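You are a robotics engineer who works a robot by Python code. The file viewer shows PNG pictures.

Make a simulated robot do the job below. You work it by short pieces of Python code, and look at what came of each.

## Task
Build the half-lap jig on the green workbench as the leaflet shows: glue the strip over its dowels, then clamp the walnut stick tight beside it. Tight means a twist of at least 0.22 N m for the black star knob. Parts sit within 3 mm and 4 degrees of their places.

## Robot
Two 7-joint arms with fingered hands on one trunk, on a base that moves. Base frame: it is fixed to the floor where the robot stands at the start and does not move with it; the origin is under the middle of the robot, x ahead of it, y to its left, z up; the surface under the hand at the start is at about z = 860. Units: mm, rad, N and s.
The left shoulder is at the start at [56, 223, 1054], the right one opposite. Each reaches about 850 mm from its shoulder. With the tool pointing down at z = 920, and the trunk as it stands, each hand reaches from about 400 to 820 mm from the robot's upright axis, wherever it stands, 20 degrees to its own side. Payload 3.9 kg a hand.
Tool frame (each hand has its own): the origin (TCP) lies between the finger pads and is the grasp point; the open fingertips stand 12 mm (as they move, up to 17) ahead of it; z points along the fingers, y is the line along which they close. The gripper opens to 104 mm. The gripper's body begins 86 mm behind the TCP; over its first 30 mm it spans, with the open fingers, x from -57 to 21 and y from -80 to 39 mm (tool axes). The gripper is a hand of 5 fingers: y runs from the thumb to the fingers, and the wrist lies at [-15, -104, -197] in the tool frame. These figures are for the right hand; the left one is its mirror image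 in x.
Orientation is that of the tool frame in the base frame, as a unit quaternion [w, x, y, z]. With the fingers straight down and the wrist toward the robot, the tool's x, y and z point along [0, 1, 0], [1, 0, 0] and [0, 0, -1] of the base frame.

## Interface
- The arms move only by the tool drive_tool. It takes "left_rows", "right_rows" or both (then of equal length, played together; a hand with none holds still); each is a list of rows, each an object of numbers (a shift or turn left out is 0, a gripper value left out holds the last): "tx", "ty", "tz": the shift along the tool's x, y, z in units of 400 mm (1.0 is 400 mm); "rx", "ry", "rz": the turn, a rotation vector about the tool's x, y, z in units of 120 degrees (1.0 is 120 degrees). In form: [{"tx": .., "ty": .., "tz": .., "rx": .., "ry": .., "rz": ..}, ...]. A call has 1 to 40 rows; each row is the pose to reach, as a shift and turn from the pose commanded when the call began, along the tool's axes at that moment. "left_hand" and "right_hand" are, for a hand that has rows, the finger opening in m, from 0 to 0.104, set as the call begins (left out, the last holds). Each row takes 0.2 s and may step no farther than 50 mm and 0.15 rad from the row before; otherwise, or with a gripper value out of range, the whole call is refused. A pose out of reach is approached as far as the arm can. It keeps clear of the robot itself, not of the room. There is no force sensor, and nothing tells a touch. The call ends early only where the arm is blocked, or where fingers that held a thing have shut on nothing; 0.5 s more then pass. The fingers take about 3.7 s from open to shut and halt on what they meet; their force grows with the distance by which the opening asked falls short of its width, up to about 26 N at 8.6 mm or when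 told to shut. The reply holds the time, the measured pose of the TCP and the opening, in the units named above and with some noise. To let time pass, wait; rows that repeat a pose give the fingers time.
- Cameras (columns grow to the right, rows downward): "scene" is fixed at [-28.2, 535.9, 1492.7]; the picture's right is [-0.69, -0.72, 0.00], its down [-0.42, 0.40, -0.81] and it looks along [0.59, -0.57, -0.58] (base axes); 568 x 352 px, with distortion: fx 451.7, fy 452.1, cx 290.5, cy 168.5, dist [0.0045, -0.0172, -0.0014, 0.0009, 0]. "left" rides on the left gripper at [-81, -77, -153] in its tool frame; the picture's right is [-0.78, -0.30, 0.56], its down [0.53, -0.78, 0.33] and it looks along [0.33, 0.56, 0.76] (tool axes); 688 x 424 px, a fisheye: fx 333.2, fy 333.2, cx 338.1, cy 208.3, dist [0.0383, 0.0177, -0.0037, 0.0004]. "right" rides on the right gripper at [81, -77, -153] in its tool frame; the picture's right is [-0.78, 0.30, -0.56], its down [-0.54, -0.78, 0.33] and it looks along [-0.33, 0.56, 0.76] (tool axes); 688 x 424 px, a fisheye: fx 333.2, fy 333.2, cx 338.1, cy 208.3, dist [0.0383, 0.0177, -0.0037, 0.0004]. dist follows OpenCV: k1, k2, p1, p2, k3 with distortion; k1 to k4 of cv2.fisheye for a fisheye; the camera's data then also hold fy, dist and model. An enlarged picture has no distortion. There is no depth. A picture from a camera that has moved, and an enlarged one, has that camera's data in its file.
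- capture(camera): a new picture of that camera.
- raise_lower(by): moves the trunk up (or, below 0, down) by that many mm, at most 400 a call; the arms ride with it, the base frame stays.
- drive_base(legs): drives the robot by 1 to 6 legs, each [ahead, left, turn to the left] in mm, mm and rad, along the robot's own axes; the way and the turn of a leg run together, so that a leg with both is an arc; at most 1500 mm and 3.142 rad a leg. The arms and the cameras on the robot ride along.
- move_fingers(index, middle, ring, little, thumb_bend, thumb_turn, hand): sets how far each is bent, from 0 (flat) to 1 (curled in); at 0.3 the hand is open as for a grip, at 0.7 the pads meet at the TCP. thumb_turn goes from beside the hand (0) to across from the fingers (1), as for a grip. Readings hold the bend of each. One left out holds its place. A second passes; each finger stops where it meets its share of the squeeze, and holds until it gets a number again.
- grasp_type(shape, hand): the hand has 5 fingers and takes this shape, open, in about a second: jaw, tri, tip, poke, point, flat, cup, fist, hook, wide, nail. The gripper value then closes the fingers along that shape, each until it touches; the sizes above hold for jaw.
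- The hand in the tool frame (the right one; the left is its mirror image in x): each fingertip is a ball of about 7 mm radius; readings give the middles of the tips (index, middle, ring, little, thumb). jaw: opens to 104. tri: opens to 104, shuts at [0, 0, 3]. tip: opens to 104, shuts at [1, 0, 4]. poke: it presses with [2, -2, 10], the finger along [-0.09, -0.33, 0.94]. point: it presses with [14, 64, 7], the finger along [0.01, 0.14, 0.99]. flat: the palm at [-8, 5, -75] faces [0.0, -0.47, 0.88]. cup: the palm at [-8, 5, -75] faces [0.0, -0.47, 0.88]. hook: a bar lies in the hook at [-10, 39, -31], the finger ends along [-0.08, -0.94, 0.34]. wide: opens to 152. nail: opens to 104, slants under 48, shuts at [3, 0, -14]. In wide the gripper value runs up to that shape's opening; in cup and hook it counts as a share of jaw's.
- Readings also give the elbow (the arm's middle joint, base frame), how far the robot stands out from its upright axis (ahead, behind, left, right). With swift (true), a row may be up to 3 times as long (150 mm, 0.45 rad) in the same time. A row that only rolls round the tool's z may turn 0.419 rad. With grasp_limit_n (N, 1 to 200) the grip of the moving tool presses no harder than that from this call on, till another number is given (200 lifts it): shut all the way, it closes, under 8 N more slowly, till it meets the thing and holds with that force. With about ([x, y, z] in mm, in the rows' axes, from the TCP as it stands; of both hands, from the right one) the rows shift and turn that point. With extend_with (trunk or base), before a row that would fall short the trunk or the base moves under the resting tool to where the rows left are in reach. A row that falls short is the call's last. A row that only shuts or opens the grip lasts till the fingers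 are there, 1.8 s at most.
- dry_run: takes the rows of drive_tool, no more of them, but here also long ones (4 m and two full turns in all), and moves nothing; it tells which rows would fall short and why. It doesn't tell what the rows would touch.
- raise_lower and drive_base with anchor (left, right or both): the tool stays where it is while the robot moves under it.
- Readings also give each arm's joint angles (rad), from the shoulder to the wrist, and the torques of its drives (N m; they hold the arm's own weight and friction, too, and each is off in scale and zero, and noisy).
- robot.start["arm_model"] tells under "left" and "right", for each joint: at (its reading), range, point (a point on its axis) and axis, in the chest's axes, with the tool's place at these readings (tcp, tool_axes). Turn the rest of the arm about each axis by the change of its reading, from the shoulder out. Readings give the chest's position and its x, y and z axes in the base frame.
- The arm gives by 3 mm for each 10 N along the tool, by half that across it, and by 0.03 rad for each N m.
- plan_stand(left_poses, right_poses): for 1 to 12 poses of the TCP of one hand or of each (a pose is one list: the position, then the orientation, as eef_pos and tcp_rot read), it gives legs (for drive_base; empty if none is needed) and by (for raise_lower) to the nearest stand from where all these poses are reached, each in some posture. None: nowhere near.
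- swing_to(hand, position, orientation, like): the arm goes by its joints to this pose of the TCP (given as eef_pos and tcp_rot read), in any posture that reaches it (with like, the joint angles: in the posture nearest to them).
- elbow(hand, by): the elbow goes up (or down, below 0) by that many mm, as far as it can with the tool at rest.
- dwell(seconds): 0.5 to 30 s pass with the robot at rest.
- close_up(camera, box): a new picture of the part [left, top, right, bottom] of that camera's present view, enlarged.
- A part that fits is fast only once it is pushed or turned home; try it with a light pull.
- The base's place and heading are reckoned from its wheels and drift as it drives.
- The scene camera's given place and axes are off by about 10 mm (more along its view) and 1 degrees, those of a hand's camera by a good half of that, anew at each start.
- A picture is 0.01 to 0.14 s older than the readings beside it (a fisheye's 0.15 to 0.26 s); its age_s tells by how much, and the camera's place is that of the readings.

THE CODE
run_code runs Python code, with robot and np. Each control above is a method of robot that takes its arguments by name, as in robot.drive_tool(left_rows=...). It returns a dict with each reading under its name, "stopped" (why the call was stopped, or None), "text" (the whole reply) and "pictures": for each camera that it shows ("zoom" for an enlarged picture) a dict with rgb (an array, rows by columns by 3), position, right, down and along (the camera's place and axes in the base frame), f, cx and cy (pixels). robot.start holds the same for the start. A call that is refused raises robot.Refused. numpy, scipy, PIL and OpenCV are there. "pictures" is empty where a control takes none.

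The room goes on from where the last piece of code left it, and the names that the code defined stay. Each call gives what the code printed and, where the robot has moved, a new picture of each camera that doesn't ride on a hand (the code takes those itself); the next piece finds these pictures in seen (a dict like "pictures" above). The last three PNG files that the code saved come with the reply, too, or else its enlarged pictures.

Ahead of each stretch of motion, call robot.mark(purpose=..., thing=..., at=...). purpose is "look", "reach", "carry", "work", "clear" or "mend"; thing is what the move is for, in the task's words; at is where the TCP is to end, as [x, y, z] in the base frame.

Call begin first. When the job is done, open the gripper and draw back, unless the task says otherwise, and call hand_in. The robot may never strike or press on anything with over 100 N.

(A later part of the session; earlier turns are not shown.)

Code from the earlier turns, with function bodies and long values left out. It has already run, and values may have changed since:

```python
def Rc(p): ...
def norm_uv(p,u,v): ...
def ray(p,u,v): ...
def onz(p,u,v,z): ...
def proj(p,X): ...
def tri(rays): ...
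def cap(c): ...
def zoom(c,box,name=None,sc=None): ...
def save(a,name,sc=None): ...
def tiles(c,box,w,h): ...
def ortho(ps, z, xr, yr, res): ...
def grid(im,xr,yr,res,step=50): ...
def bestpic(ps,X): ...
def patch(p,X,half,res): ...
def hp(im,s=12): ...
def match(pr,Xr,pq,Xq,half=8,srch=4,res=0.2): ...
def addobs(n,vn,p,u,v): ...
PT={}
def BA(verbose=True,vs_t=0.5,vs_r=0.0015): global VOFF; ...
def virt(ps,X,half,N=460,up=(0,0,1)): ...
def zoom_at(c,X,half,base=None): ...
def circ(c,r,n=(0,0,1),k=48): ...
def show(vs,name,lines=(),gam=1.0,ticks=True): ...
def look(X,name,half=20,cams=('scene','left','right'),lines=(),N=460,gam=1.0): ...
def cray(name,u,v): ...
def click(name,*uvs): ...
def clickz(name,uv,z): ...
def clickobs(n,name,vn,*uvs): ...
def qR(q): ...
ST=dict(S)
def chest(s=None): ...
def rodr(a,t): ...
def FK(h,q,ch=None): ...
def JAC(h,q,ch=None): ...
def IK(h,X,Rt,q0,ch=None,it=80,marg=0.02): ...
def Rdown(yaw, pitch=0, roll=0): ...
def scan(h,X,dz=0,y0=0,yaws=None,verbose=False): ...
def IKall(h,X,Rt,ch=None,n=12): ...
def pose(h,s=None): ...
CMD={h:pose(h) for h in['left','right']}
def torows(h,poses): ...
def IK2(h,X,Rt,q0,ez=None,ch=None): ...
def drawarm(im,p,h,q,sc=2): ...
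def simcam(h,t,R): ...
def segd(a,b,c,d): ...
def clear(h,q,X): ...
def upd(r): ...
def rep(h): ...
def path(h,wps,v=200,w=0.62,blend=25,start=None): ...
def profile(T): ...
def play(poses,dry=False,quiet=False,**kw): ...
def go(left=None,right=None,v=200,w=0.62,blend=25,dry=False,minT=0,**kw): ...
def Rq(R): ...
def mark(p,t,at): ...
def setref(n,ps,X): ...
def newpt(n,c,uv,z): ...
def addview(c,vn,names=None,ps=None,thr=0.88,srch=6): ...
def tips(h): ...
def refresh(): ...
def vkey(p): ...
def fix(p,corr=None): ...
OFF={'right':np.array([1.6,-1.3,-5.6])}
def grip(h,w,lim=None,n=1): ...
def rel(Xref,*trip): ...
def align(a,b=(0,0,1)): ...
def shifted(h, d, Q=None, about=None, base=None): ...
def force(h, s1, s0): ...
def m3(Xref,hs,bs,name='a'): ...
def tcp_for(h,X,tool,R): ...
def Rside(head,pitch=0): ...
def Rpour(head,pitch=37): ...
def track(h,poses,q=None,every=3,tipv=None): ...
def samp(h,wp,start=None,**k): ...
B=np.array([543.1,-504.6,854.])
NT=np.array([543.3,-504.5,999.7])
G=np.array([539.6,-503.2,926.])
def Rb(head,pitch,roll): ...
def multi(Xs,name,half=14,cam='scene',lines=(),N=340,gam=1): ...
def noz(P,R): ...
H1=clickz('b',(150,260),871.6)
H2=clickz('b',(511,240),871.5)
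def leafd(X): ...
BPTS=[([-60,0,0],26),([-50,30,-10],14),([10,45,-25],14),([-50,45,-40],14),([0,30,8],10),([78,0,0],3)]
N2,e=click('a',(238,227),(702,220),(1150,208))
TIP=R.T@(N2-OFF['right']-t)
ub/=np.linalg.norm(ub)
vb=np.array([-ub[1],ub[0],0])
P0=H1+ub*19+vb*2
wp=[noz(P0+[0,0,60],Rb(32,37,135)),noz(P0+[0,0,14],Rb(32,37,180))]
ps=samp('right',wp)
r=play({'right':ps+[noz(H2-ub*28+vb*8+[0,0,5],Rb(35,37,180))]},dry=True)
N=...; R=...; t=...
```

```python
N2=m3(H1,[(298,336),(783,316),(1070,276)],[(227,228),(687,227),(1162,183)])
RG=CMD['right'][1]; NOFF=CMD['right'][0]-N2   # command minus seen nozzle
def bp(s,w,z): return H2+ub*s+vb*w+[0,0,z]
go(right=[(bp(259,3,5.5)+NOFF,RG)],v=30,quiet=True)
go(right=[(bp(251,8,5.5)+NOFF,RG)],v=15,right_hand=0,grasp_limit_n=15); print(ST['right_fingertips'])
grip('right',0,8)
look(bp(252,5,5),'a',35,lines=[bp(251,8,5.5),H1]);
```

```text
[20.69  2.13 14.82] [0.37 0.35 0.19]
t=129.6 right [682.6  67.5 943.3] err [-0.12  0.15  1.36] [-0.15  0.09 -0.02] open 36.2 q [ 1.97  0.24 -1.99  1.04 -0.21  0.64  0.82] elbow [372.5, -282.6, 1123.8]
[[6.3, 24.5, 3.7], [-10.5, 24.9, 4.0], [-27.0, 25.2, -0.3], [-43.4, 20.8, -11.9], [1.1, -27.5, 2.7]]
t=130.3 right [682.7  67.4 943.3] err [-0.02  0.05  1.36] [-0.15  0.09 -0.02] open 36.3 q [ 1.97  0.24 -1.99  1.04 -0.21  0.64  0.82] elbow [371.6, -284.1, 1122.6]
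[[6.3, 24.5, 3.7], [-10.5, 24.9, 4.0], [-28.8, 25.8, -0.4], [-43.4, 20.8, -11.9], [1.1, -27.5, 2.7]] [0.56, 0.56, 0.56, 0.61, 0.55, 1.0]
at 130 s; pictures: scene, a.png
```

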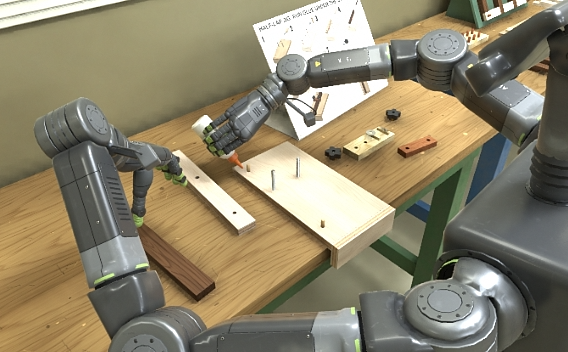

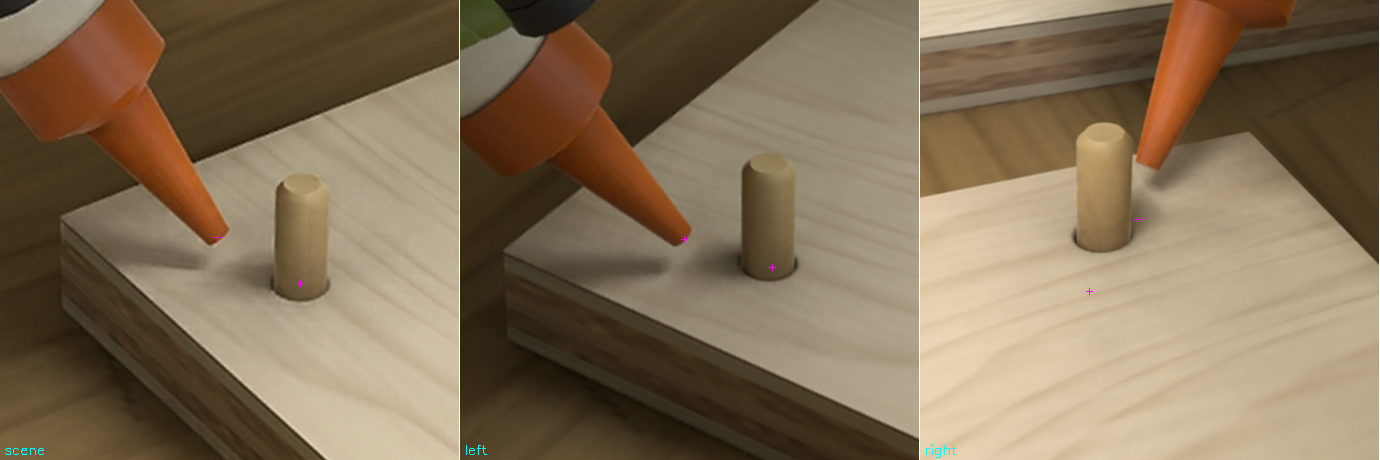

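```python
go(right=[(bp(240,11,5.5)+NOFF,RG),(bp(224,8,5.5)+NOFF,RG)],v=16,blend=4,right_hand=0,grasp_limit_n=200); print(ST['right_fingertips'])
grip('right',0,8)
look(bp(236,5,5),'a',35,lines=[bp(224,8,5.5),H1]);
```

```text
t=132.7 right [657.1  70.2 942.3] err [1.33 1.22 0.36] [-0.15  0.09 -0.02] open 32.8 q [ 2.02  0.29 -2.01  1.21 -0.23  0.55  0.86] elbow [363.8, -300.9, 1135.3]
[[6.3, 24.5, 3.7], [-10.5, 24.9, 4.0], [-27.4, 25.4, 0.7], [-43.4, 20.8, -11.9], [0.9, -27.5, 3.2]]
t=133.4 right [657.2  70.2 942.3] err [1.43 1.22 0.36] [-0.15  0.09 -0.02] open 33.3 q [ 2.02  0.29 -2.01  1.21 -0.23  0.55  0.86] elbow [363.8, -300.9, 1135.3]
[[6.3, 24.5, 3.7], [-10.5, 24.9, 4.0], [-27.7, 25.7, 1.6], [-43.4, 20.8, -11.9], [-0.4, -28.2, 2.1]] [0.56, 0.56, 0.56, 0.61, 0.55, 1.0]
at 133 s; pictures: scene, a.png
```

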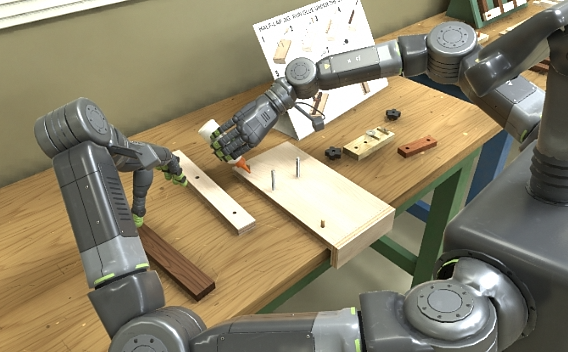

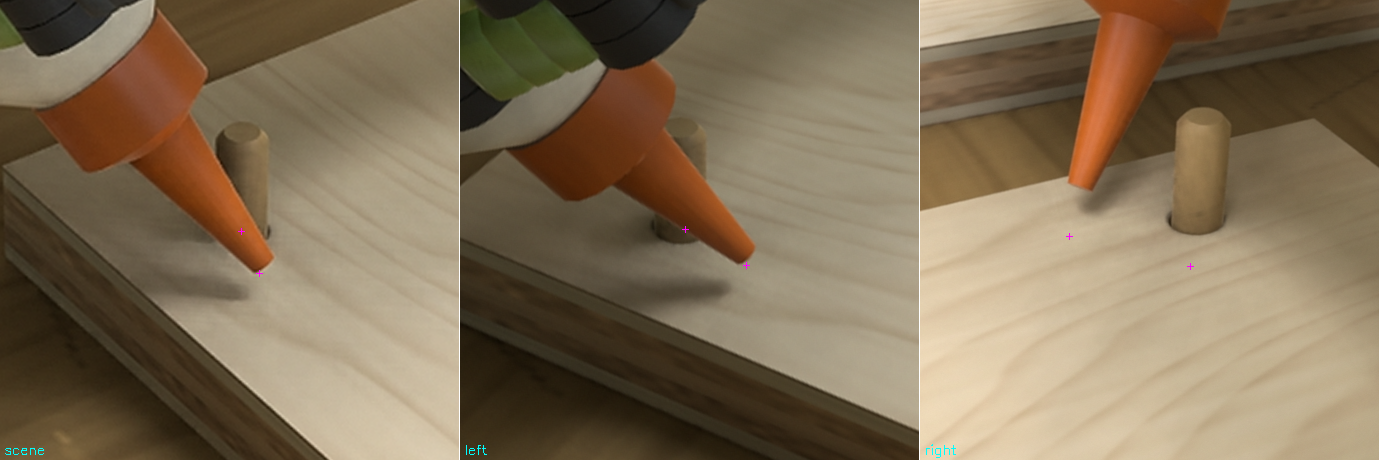

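```python
N2=m3(H1,[(245,232),(683,227),(1196,221)],[(265,266),(748,257),(1080,186)])
look(N2,'a',10,lines=[]);
look(N2+[40,30,60],'b',85,lines=[]);
print(ST['text'][-900:])
```

```text
[-15.63   8.23   6.33] [0.28 0.5  0.24]
1.621, -1.778, -0.698]
left_joint torques: [15.47, 2.9, 5.24, 1.46, 0.39, 0.34, 0.04]
left_elbow: [294.9, 442.1, 1006.8]
right_eef_pos: [657.2, 70.2, 942.3]
right_tcp_rot: [0.428, -0.247, 0.861, 0.122]
right_opening: 33.3
right_shape: jaw
right_bend: [0.56, 0.56, 0.56, 0.61, 0.55, 1.0]
right_fingertips: [[6.3, 24.5, 3.7], [-10.5, 24.9, 4.0], [-27.7, 25.7, 1.6], [-43.4, 20.8, -11.9], [-0.4, -28.2, 2.1]]
right_joint angles: [2.018, 0.295, -2.014, 1.211, -0.227, 0.546, 0.857]
right_joint torques: [16.73, -0.02, 5.05, -1.35, 0.58, -0.23, -0.08]
right_elbow: [363.8, -300.9, 1135.3]
right joints allow a turn about the tool's z of: [3.491, -2.443]
trunk travel left (down, up): [-178.0, 213.0]
robot x, y, heading: [-0.1, -2.0, 0.001]
stands out: [687.0, 422.0, 520.0, 379.0]
chest position: [21.0, 0.8, 1059.4]
chest axes: [[0.9864, -0.0002, -0.1643], [0.0, 1.0, -0.0013], [0.1643, 0.0012, 0.9864]]
at 133 s; pictures: a.png, b.png
```

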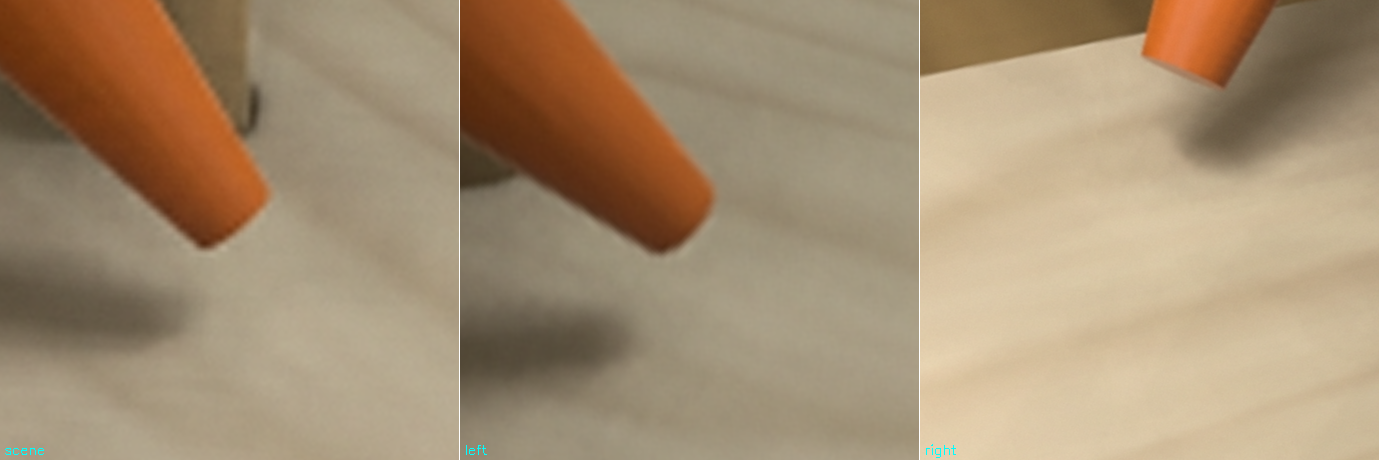

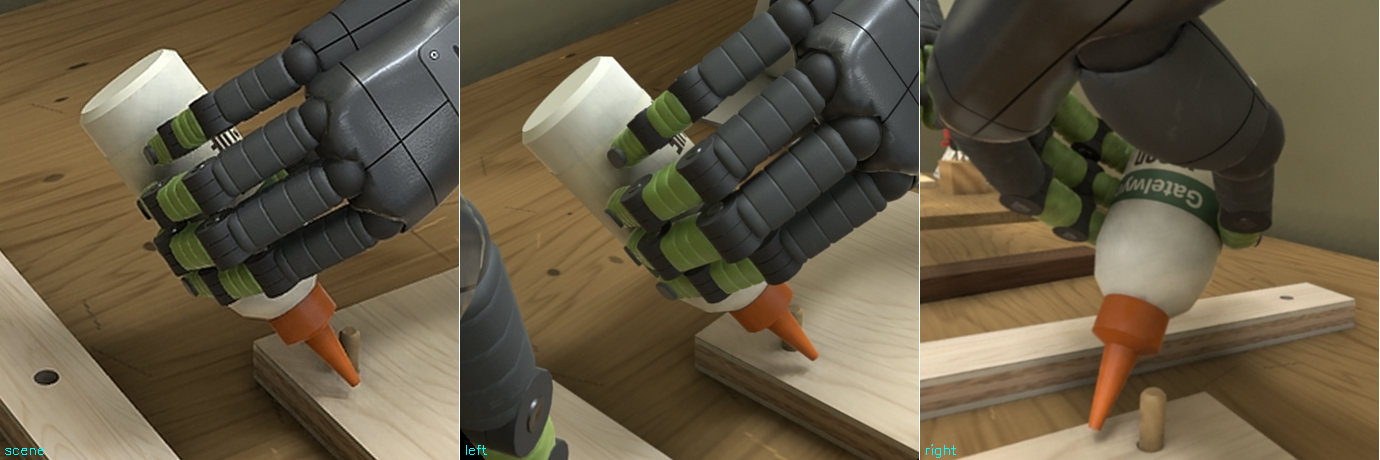

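```python
t,R=pose('right'); TIP=R.T@(N2-OFF['right']-t); print(TIP); CE=CMD['right'][0]-t
def nz(s,w,z,R): return (bp(s,w,z)-OFF['right']-R@TIP+CE,R)
RG=Rb(35,22,180)
go(right=[nz(221,3,4,RG)],v=16,w=0.4,right_hand=0,grasp_limit_n=200)
go(right=[nz(200,1,3,RG)],v=9)
look(bp(210,2,5),'a',30,lines=[bp(200,1,3),H1]);
```

```text
[78.71  1.16 -6.39]
t=135.6 right [636.7  57.  951.1] err [-0.08 -0.32 -0.13] [0.22 0.06 0.26] open 32.0 q [ 1.85  0.48 -1.8   1.44 -0.28  0.39  0.56] elbow [351.8, -357.1, 1086.9]
t=138.5 right [615.6  56.5 950.4] err [-0.1  -0.09  0.17] [0.17 0.11 0.08] open 32.0 q [ 1.88  0.52 -1.83  1.54 -0.28  0.33  0.58] elbow [348.9, -371.6, 1089.8]
at 139 s; pictures: scene, a.png
```

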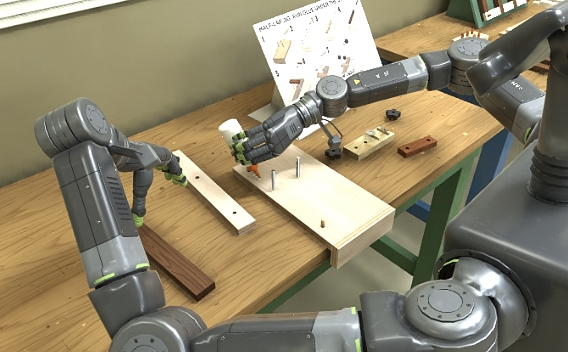

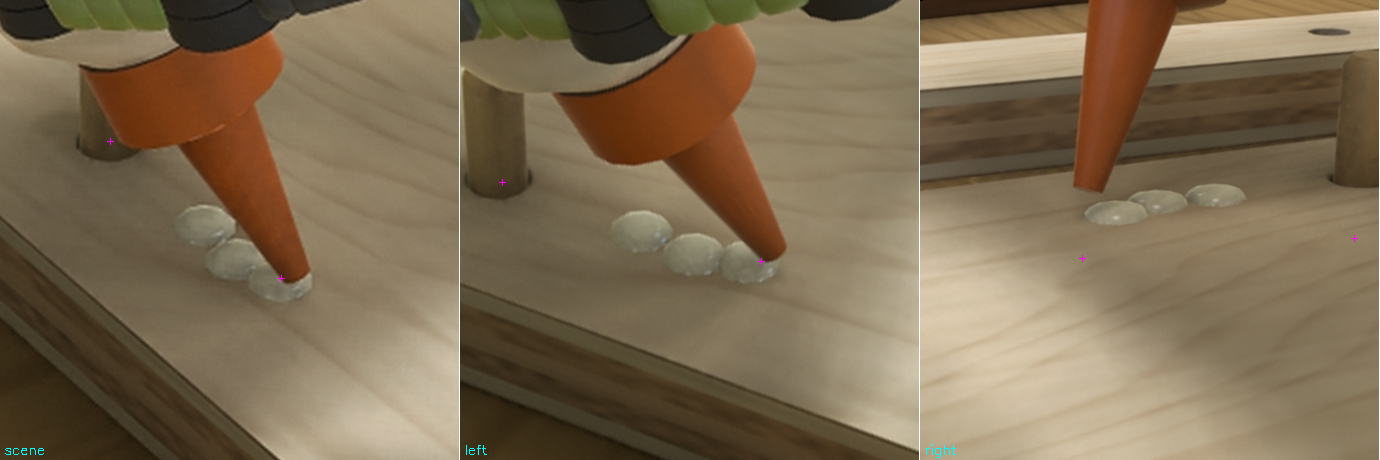

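```python
N2=m3(H1,[(108,141),(499,180),(1362,176)],[(296,276),(774,254),(1089,188)]); print((N2-H2)@ub,(N2-H2)@vb)
RG2=Rb(35,21,190)
go(right=[nz(175,2,3,RG2),nz(161,9,3,RG2)],v=20,blend=6)
look(bp(175,4,15),'a',50,lines=[bp(161,9,3),bp(150.1,0,0)]);
```

```text
[-41.48   1.75   3.38] [0.26 0.34 0.58]
198.77886586649777 -0.7631144718879563
t=141.8 right [568.9  77.4 950.1] err [0.8  0.17 0.19] [-0.02  0.19 -0.2 ] open 31.6 q [ 2.04  0.49 -1.99  1.72 -0.35  0.18  0.63] elbow [345.4, -356.8, 1139.0]
at 142 s; pictures: scene, a.png
```

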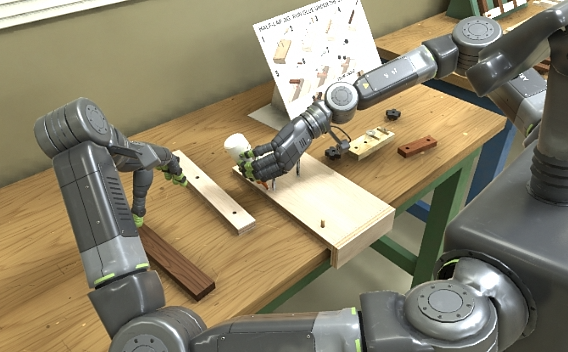

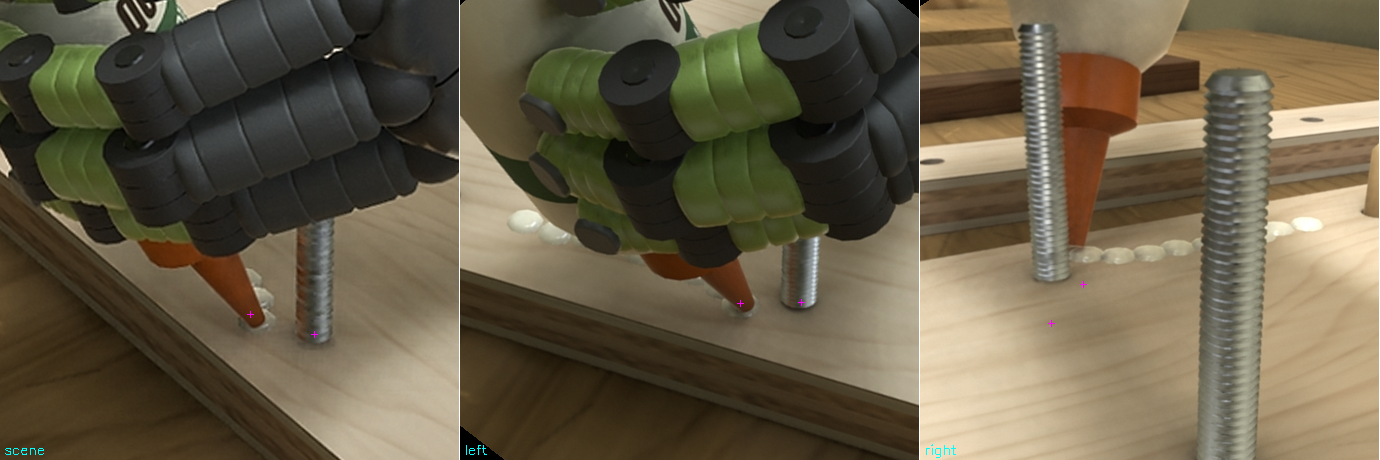

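```python
B1=bp(150.1,0,0)
N2=m3(B1,[(314,333),(798,297),(1051,273)],[(258,325),(749,309),(1076,246)]); print((N2-H2)@ub,(N2-H2)@vb)
CE=CE+(bp(161,9,3)-N2)*0.8
go(right=[nz(150,10.5,3,RG2),nz(135,10,3,RG2),nz(118,7,3,RG2),nz(100,1,3,RG2),nz(80,0,3,RG2)],v=25,blend=6)
look(bp(115,4,10),'a',60,lines=[bp(80,0,3),B1]);
```

```text
[9.01 8.25 1.04] [0.02 0.57 0.59]
158.59495421588045 8.780429021850642
t=145.7 right [489.2  73.4 952.5] err [0.57 0.19 1.02] [-0.01  0.12 -0.17] open 31.6 q [ 2.19  0.54 -2.11  2.04 -0.32 -0.04  0.67] elbow [318.9, -376.2, 1171.4]
at 146 s; pictures: scene, a.png
```

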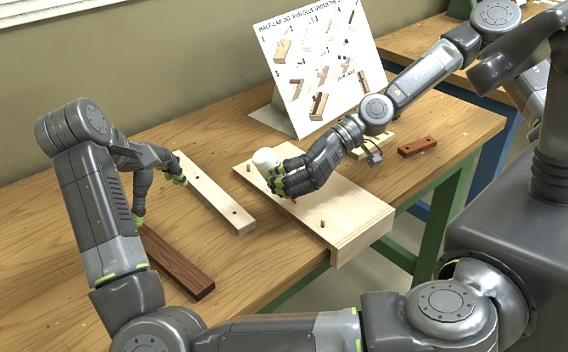

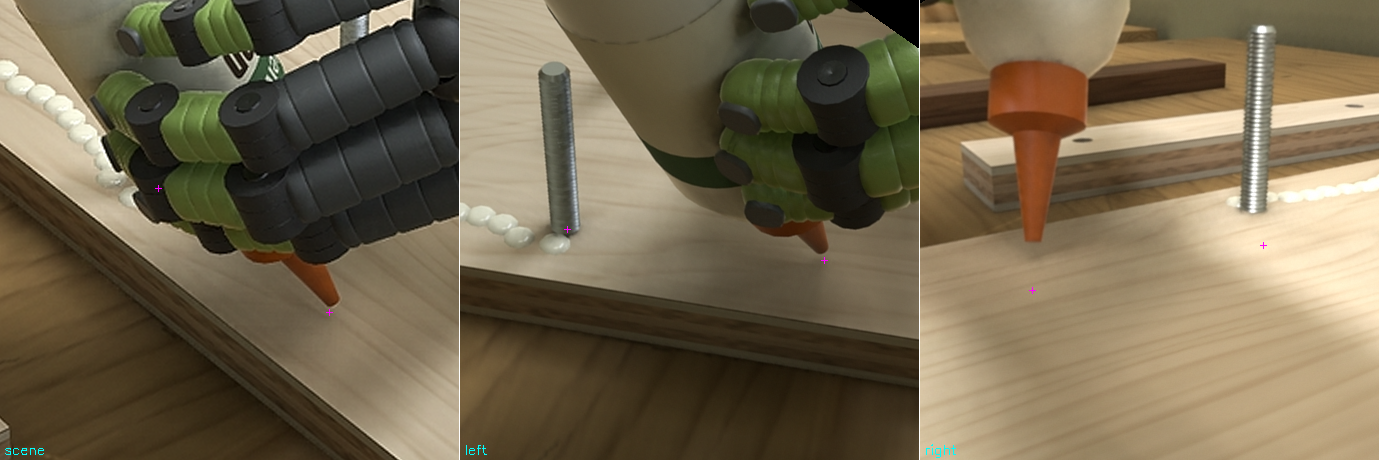

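```python
N2=m3(B1,[None,(565,229),(1253,208)],[(334,303),(822,250),(1033,241)]); print((N2-H2)@ub,(N2-H2)@vb)
mark('mend','glue',nz(138,10,1.5,RG2)[0])
CE=CE+np.array([0,0,-2.2])
go(right=[nz(100,2,7,RG2),nz(118,8,7,RG2),nz(140,10.5,7,RG2),nz(140,10.5,2,RG2)],v=50,blend=4,quiet=True)
mark('work','glue',nz(14,0,1.5,RG2)[0])
go(right=[nz(118,7,2,RG2),nz(105,2.5,2,RG2)],v=20,blend=6)
look(bp(120,4,5),'a',40,lines=[bp(105,2.5,2),B1]);
```

```text
[-69.02   1.51   4.34] [0.47 0.81 1.09]
81.11794879191345 -2.6736581955546423
t=150.3 right [515.6  73.1 949.6] err [ 1.86 -1.09  1.32] [-0.02  0.19 -0.2 ] open 31.8 q [ 2.14  0.53 -2.07  1.94 -0.32  0.02  0.65] elbow [328.1, -369.8, 1164.1]
at 150 s; pictures: scene, a.png
```

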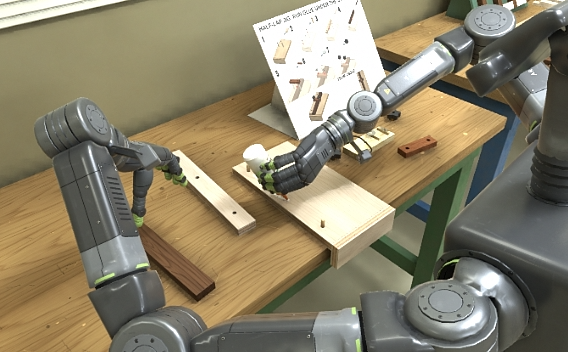

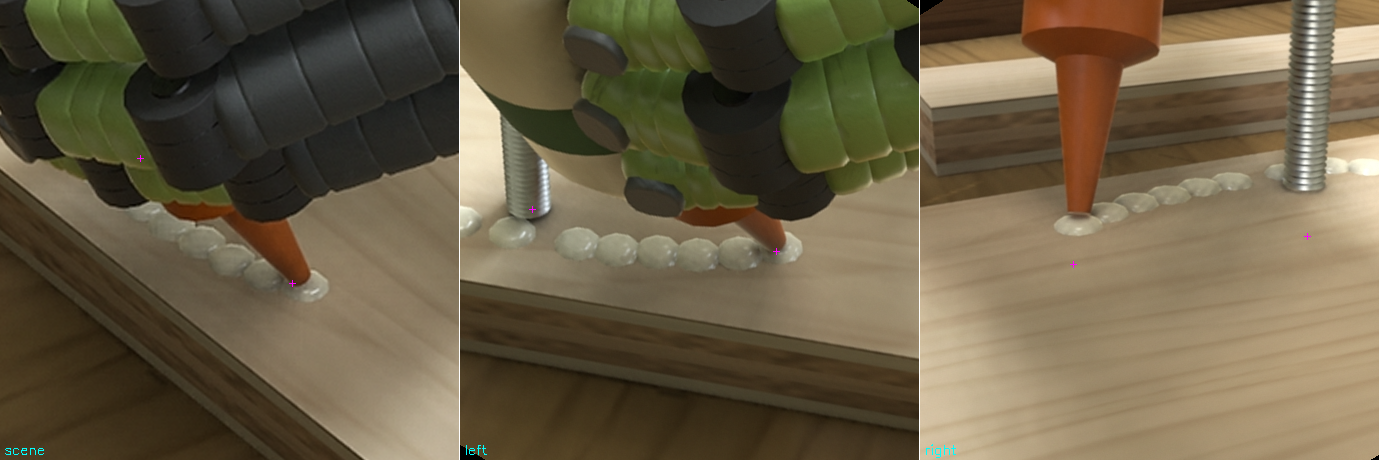

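```python
go(right=[nz(90,2,2,RG2),nz(25,2,2,RG2),nz(14,7,2,RG2)],v=20,blend=6)
look(bp(40,2,5),'a',55,lines=[bp(14,7,2),H2]);
go(right=[nz(0,11,2,RG2),nz(-28,3,2,RG2)],dry=True);
```

```text
t=155.4 right [422.6  83.  947.5] err [-0.58 -1.19 -0.78] [-0.01  0.12 -0.17] open 31.8 q [ 2.29  0.47 -2.18  2.25 -0.29 -0.27  0.72] elbow [313.6, -359.4, 1205.5]
every row is in reach
at 155 s; pictures: scene, a.png
```

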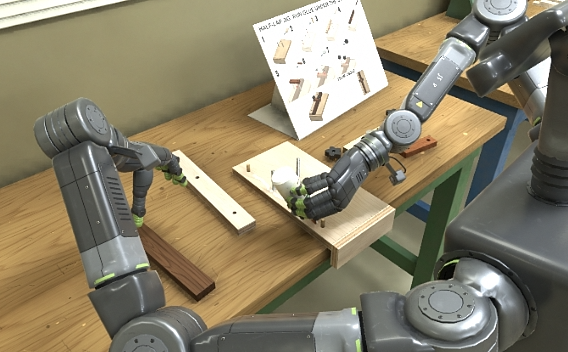

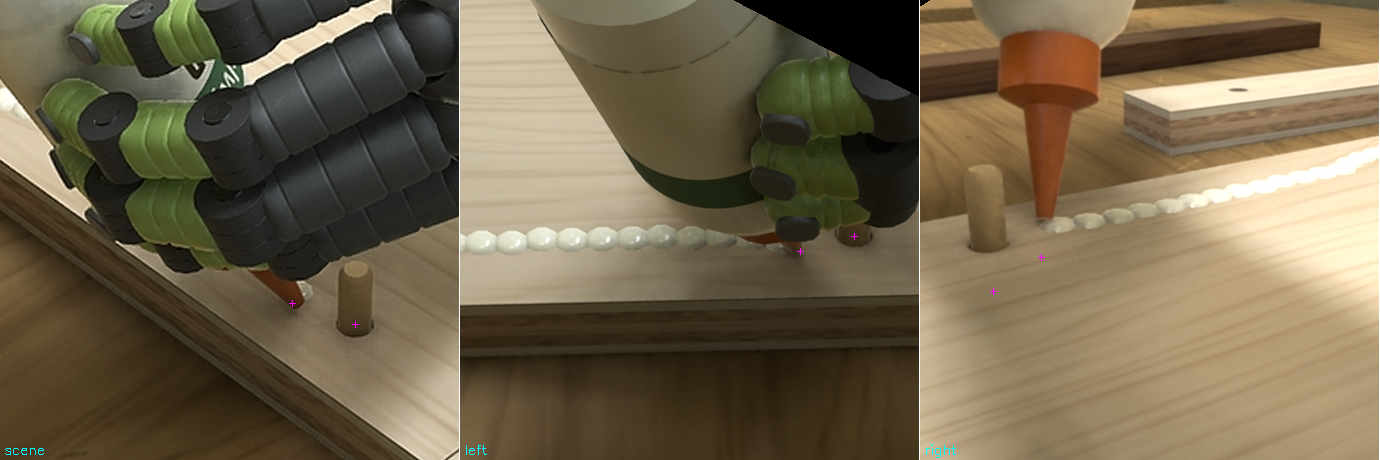

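```python
go(right=[nz(2,11,2.5,RG2),nz(-14,9.5,2.5,RG2),nz(-30,3,2.5,RG2)],v=20,blend=6)
mark('work','glue',nz(224,8,2,RG2)[0])
go(right=[nz(-30,8,30,RG2),nz(60,22,70,RG2),nz(200,20,70,RG2),nz(258,6,35,RG2),nz(260,3,7,RG2)],v=150,blend=20)
look(bp(250,2,5),'a',35,lines=[bp(260,3,7),H1]);
look(bp(0,2,5),'b',45,cams=('scene','left'),lines=[H2]);
```

```text
t=158.5 right [379.2  83.1 948.4] err [ 0.18  0.24 -0.38] [-0.01  0.12 -0.17] open 32.2 q [ 2.35  0.45 -2.19  2.4  -0.23 -0.41  0.71] elbow [311.5, -348.7, 1221.5]
t=161.7 right [669.5  65.5 954.1] err [1.02 0.19 0.82] [ 0.17 -0.08 -0.09] open 32.2 q [ 1.92  0.36 -1.9   1.24 -0.23  0.51  0.43] elbow [366.3, -322.6, 1105.1]
at 162 s; pictures: scene, a.png, b.png
```

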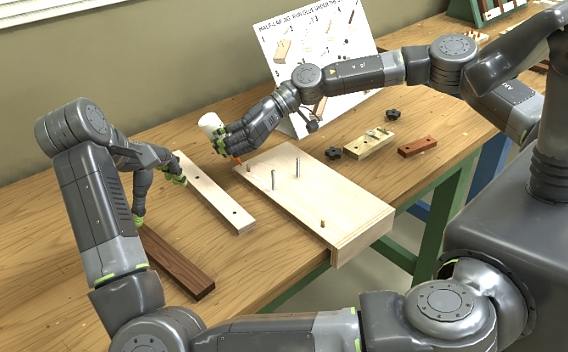

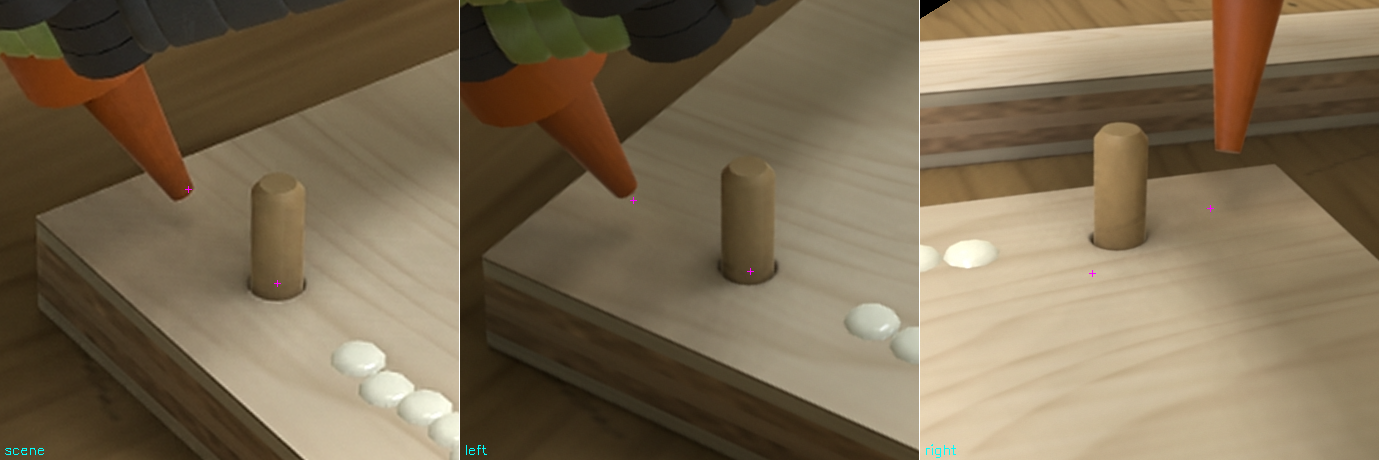

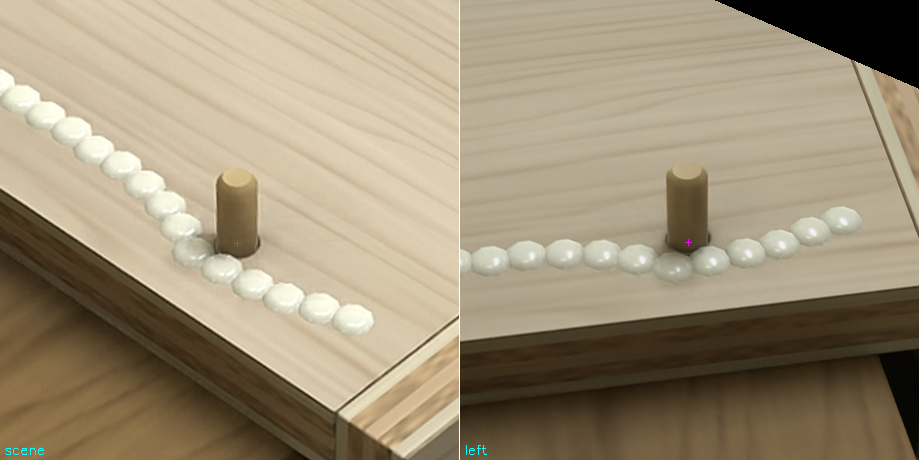

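```python
N2=m3(H1,[(277,286),(748,267),(1119,238)],[(183,194),(628,191),(1228,150)]); print((N2-H2)@ub,(N2-H2)@vb)
CE=CE+(bp(260,3,7)-N2)*0.8
go(right=[nz(262,2,1.8,RG2),nz(251,9,1.8,RG2),nz(240,10.5,1.8,RG2),nz(225,8,1.8,RG2),nz(223,10,28,RG2)],v=20,blend=2)
look(bp(240,2,5),'a',45,lines=[H1]);
```

```text
[18.8   4.1   9.43] [1.05 0.2  0.86]
258.80778112443295 5.231964775964784
t=165.9 right [633.3  72.9 972.6] err [0.48 0.2  0.34] [-0.02 -0.04 -0.06] open 32.1 q [ 2.01  0.41 -1.94  1.42 -0.24  0.4   0.52] elbow [352.4, -336.6, 1132.8]
at 166 s; pictures: scene, a.png
```

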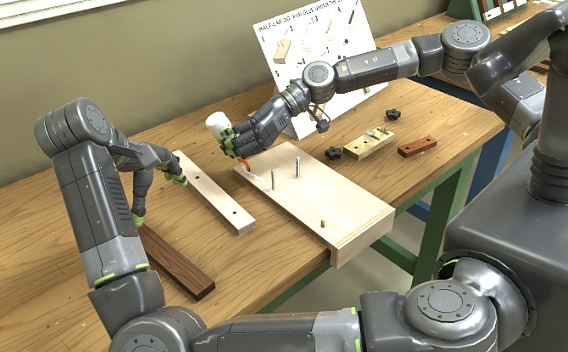

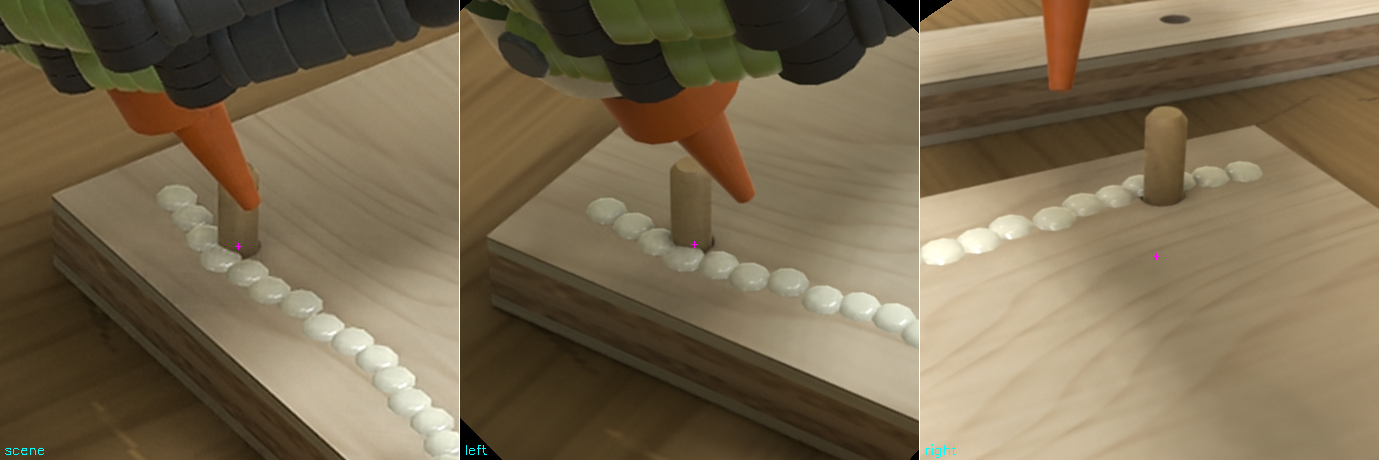

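```python
us=(PT['s1']-PT['s3'])*[1,1,0]; us/=np.linalg.norm(us); ys=np.degrees(np.arctan2(us[1],us[0])); print(ys)
OFF['left']=np.array([0,0,-5.5]); GS=PT['s3']+us*92; RS=Rdown(ys-90)
RB2=Rb(35,4,0)
wp=[nz(225,5,68,Rb(33,35,135)),nz(232,0,108,Rb(32,36,85)),([610,-70,1005.],Rb(35,33,65)),([585,-150,1015.],Rb(38,30,45)),([582,-330,995.],Rb(48,17,19)),([570,-460,978.],Rb(45,8,4)),(G+[0,0,36],RB2),(G+[-1,0,9],RB2)]
pr=samp('right',wp,blend=30); n=len(pr)
pl=samp('left',[([GS[0]-5,GS[1]+12,950],RS),([GS[0],GS[1],902],RS)],v=90); pl=[CMD['left']]*(n-len(pl))+pl
print(n,[int(min(leafd(t+R@np.array(a))-r for a,r in BPTS)) for t,R in pr]); track('right',pr,every=6)
r=play({'left':pl,'right':pr},dry=True)
if 'every row' in r['text']:
    mark('carry','glue bottle',G); play({'left':pl,'right':pr},left_hand=0.066,grasp_limit_n=15)
    look(B+[0,0,80],'a',90,cams=('scene','right'),N=680,lines=[circ(B+[0,0,z],22) for z in(0,77)]+[NT+[0,0,9]]);
```

```text
-5.657681336671324
32 [208, 208, 199, 184, 169, 154, 139, 125, 112, 100, 89, 79, 69, 60, 52, 46, 47, 57, 66, 76, 86, 88, 87, 86, 86, 86, 89, 92, 96, 106, 114, 112]
0 [636.  69. 973.] [ 1.97  0.43 -1.89  1.42 -0.28  0.4   0.58] 0.0 elb [ 356. -340. 1121.] wr [ 551. -114. 1071.] cam [543. -96. 962.] 
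6 [667.  23. 981.] [ 1.79  0.56 -1.68  1.43 -0.24  0.24  1.05] 0.0 elb [ 345. -376. 1070.] wr [ 556. -159. 1048.] cam [517. -92. 969.] 
12 [668. -16. 976.] [ 1.52  0.67 -1.41  1.66 -0.05 -0.27  1.25] 0.0 elb [ 322. -407. 1003.] wr [ 506. -167. 1012.] cam [484. -60. 989.] 
18 [ 606.  -85. 1007.] [ 1.15  0.76 -0.95  2.09  0.02 -0.87  1.53] 0.0 elb [ 270. -435.  930.] wr [ 406. -183. 1029.] cam [ 426.  -81. 1067.] 
24 [ 582. -300.  998.] [ 0.51  1.23 -0.29  2.04  0.39 -0.41  1.95] 0.0 elb [ 114. -527.  955.] wr [ 377. -387. 1012.] cam [ 421. -325. 1093.] 
30 [ 539. -503.  953.] [-0.25  1.1   0.49  1.82  0.91 -0.19  1.78] 0.0 elb [  16. -516.  920.] wr [ 317. -531.  951.] cam [ 376. -526. 1045.] 
31 [ 539. -503.  935.] [-0.23  1.07  0.45  1.8   0.93 -0.16  1.72] 0.0 elb [  15. -512.  911.] wr [ 317. -531.  934.] cam [ 375. -526. 1028.] 
every row is in reach
t=173.6 left [629.4 137.6 901.2] err [-2.71  1.57 -0.8 ] [ 0.24  0.22 -0.07] open 67.4 q [ 1.55  0.29 -0.76  0.76  1.51 -1.75 -1.23] elbow [374.4, 303.6, 1010.1]
t=173.6 right [ 537.2 -501.8  934.2] err [-1.4  1.4 -0.8] [-0.03  0.07 -0.  ] open 34.3 q [-0.31  1.12  0.47  1.83  0.56 -0.13  2.14] elbow [11.5, -521.0, 928.9]
at 174 s; pictures: scene, a.png
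```

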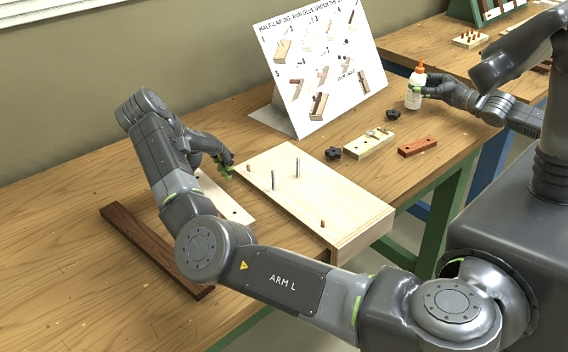

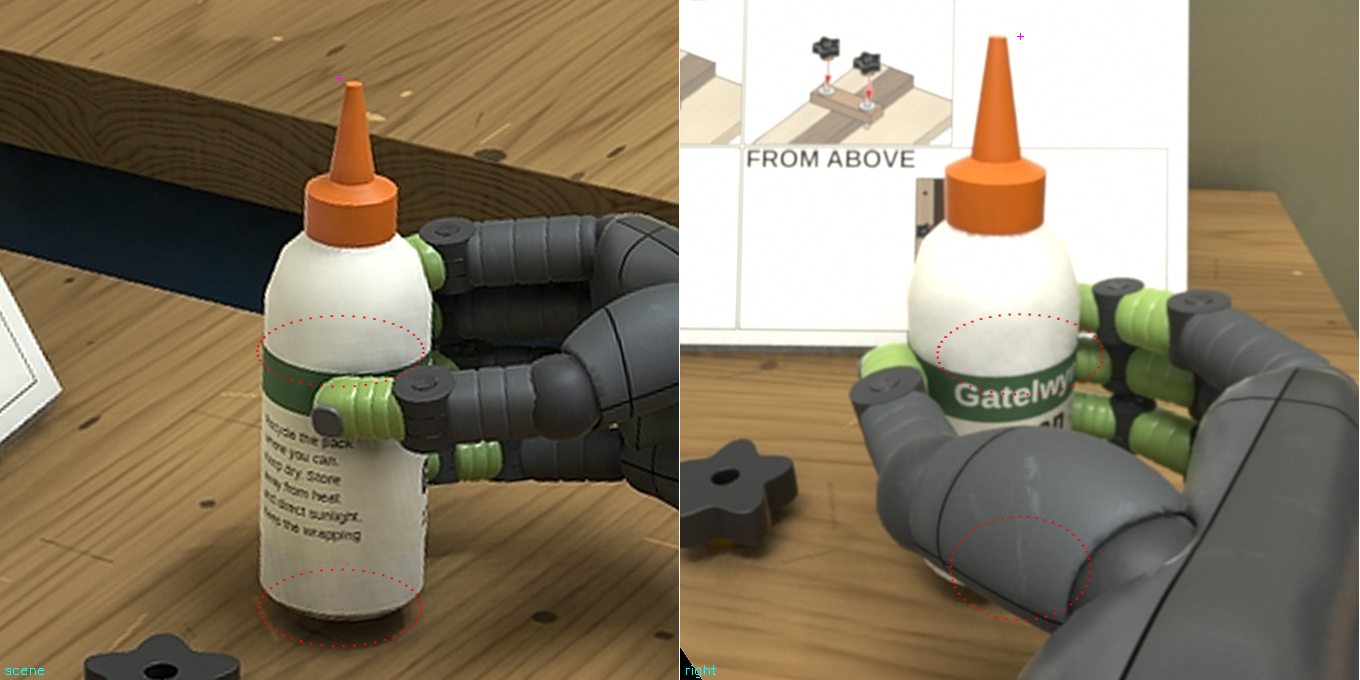

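```python
s0=dict(ST)
go(right=[(G+[0,0,0],Rb(35,5,0))],v=25); print(force('right',ST,s0))
mark('clear','glue bottle',G+[-25,-15,170])
grip('right',0.09)
look(B+[0,0,80],'a',90,cams=('scene','right'),N=500,lines=[circ(B+[0,0,z],22) for z in(0,68)]+[NT]);
look(GS+[0,0,10],'b',55,cams=('scene','left'),N=680,lines=[x+OFF['left'] for x in tips('left')]+[PT['s2'],PT['s3'],GS]);
save(cap('left')['rgb'],'c',2)
```

```text
t=174.6 right [ 539.5 -501.6  926.4] err [-0.1  1.6  0.4] [ 0.14 -0.28  0.1 ] open 34.3 q [-0.3   1.12  0.44  1.81  0.56 -0.12  2.13] elbow [14.4, -522.7, 927.3]
[-3.14  0.17  1.19]
t=176.1 right [ 539.9 -502.1  926.2] err [0.3 1.1 0.2] [ 0.09 -0.13  0.1 ] open 91.2 q [-0.3   1.12  0.44  1.81  0.56 -0.12  2.13] elbow [14.4, -522.7, 927.3]
[[6.2, 52.5, 4.3], [-11.4, 52.1, 3.6], [-27.6, 52.3, 0.3], [-42.0, 48.7, -14.4], [0.2, -53.0, 2.5]] [0.36, 0.35, 0.36, 0.38, 0.35, 0.98]
at 176 s; pictures: scene, a.png, b.png, c.png
```

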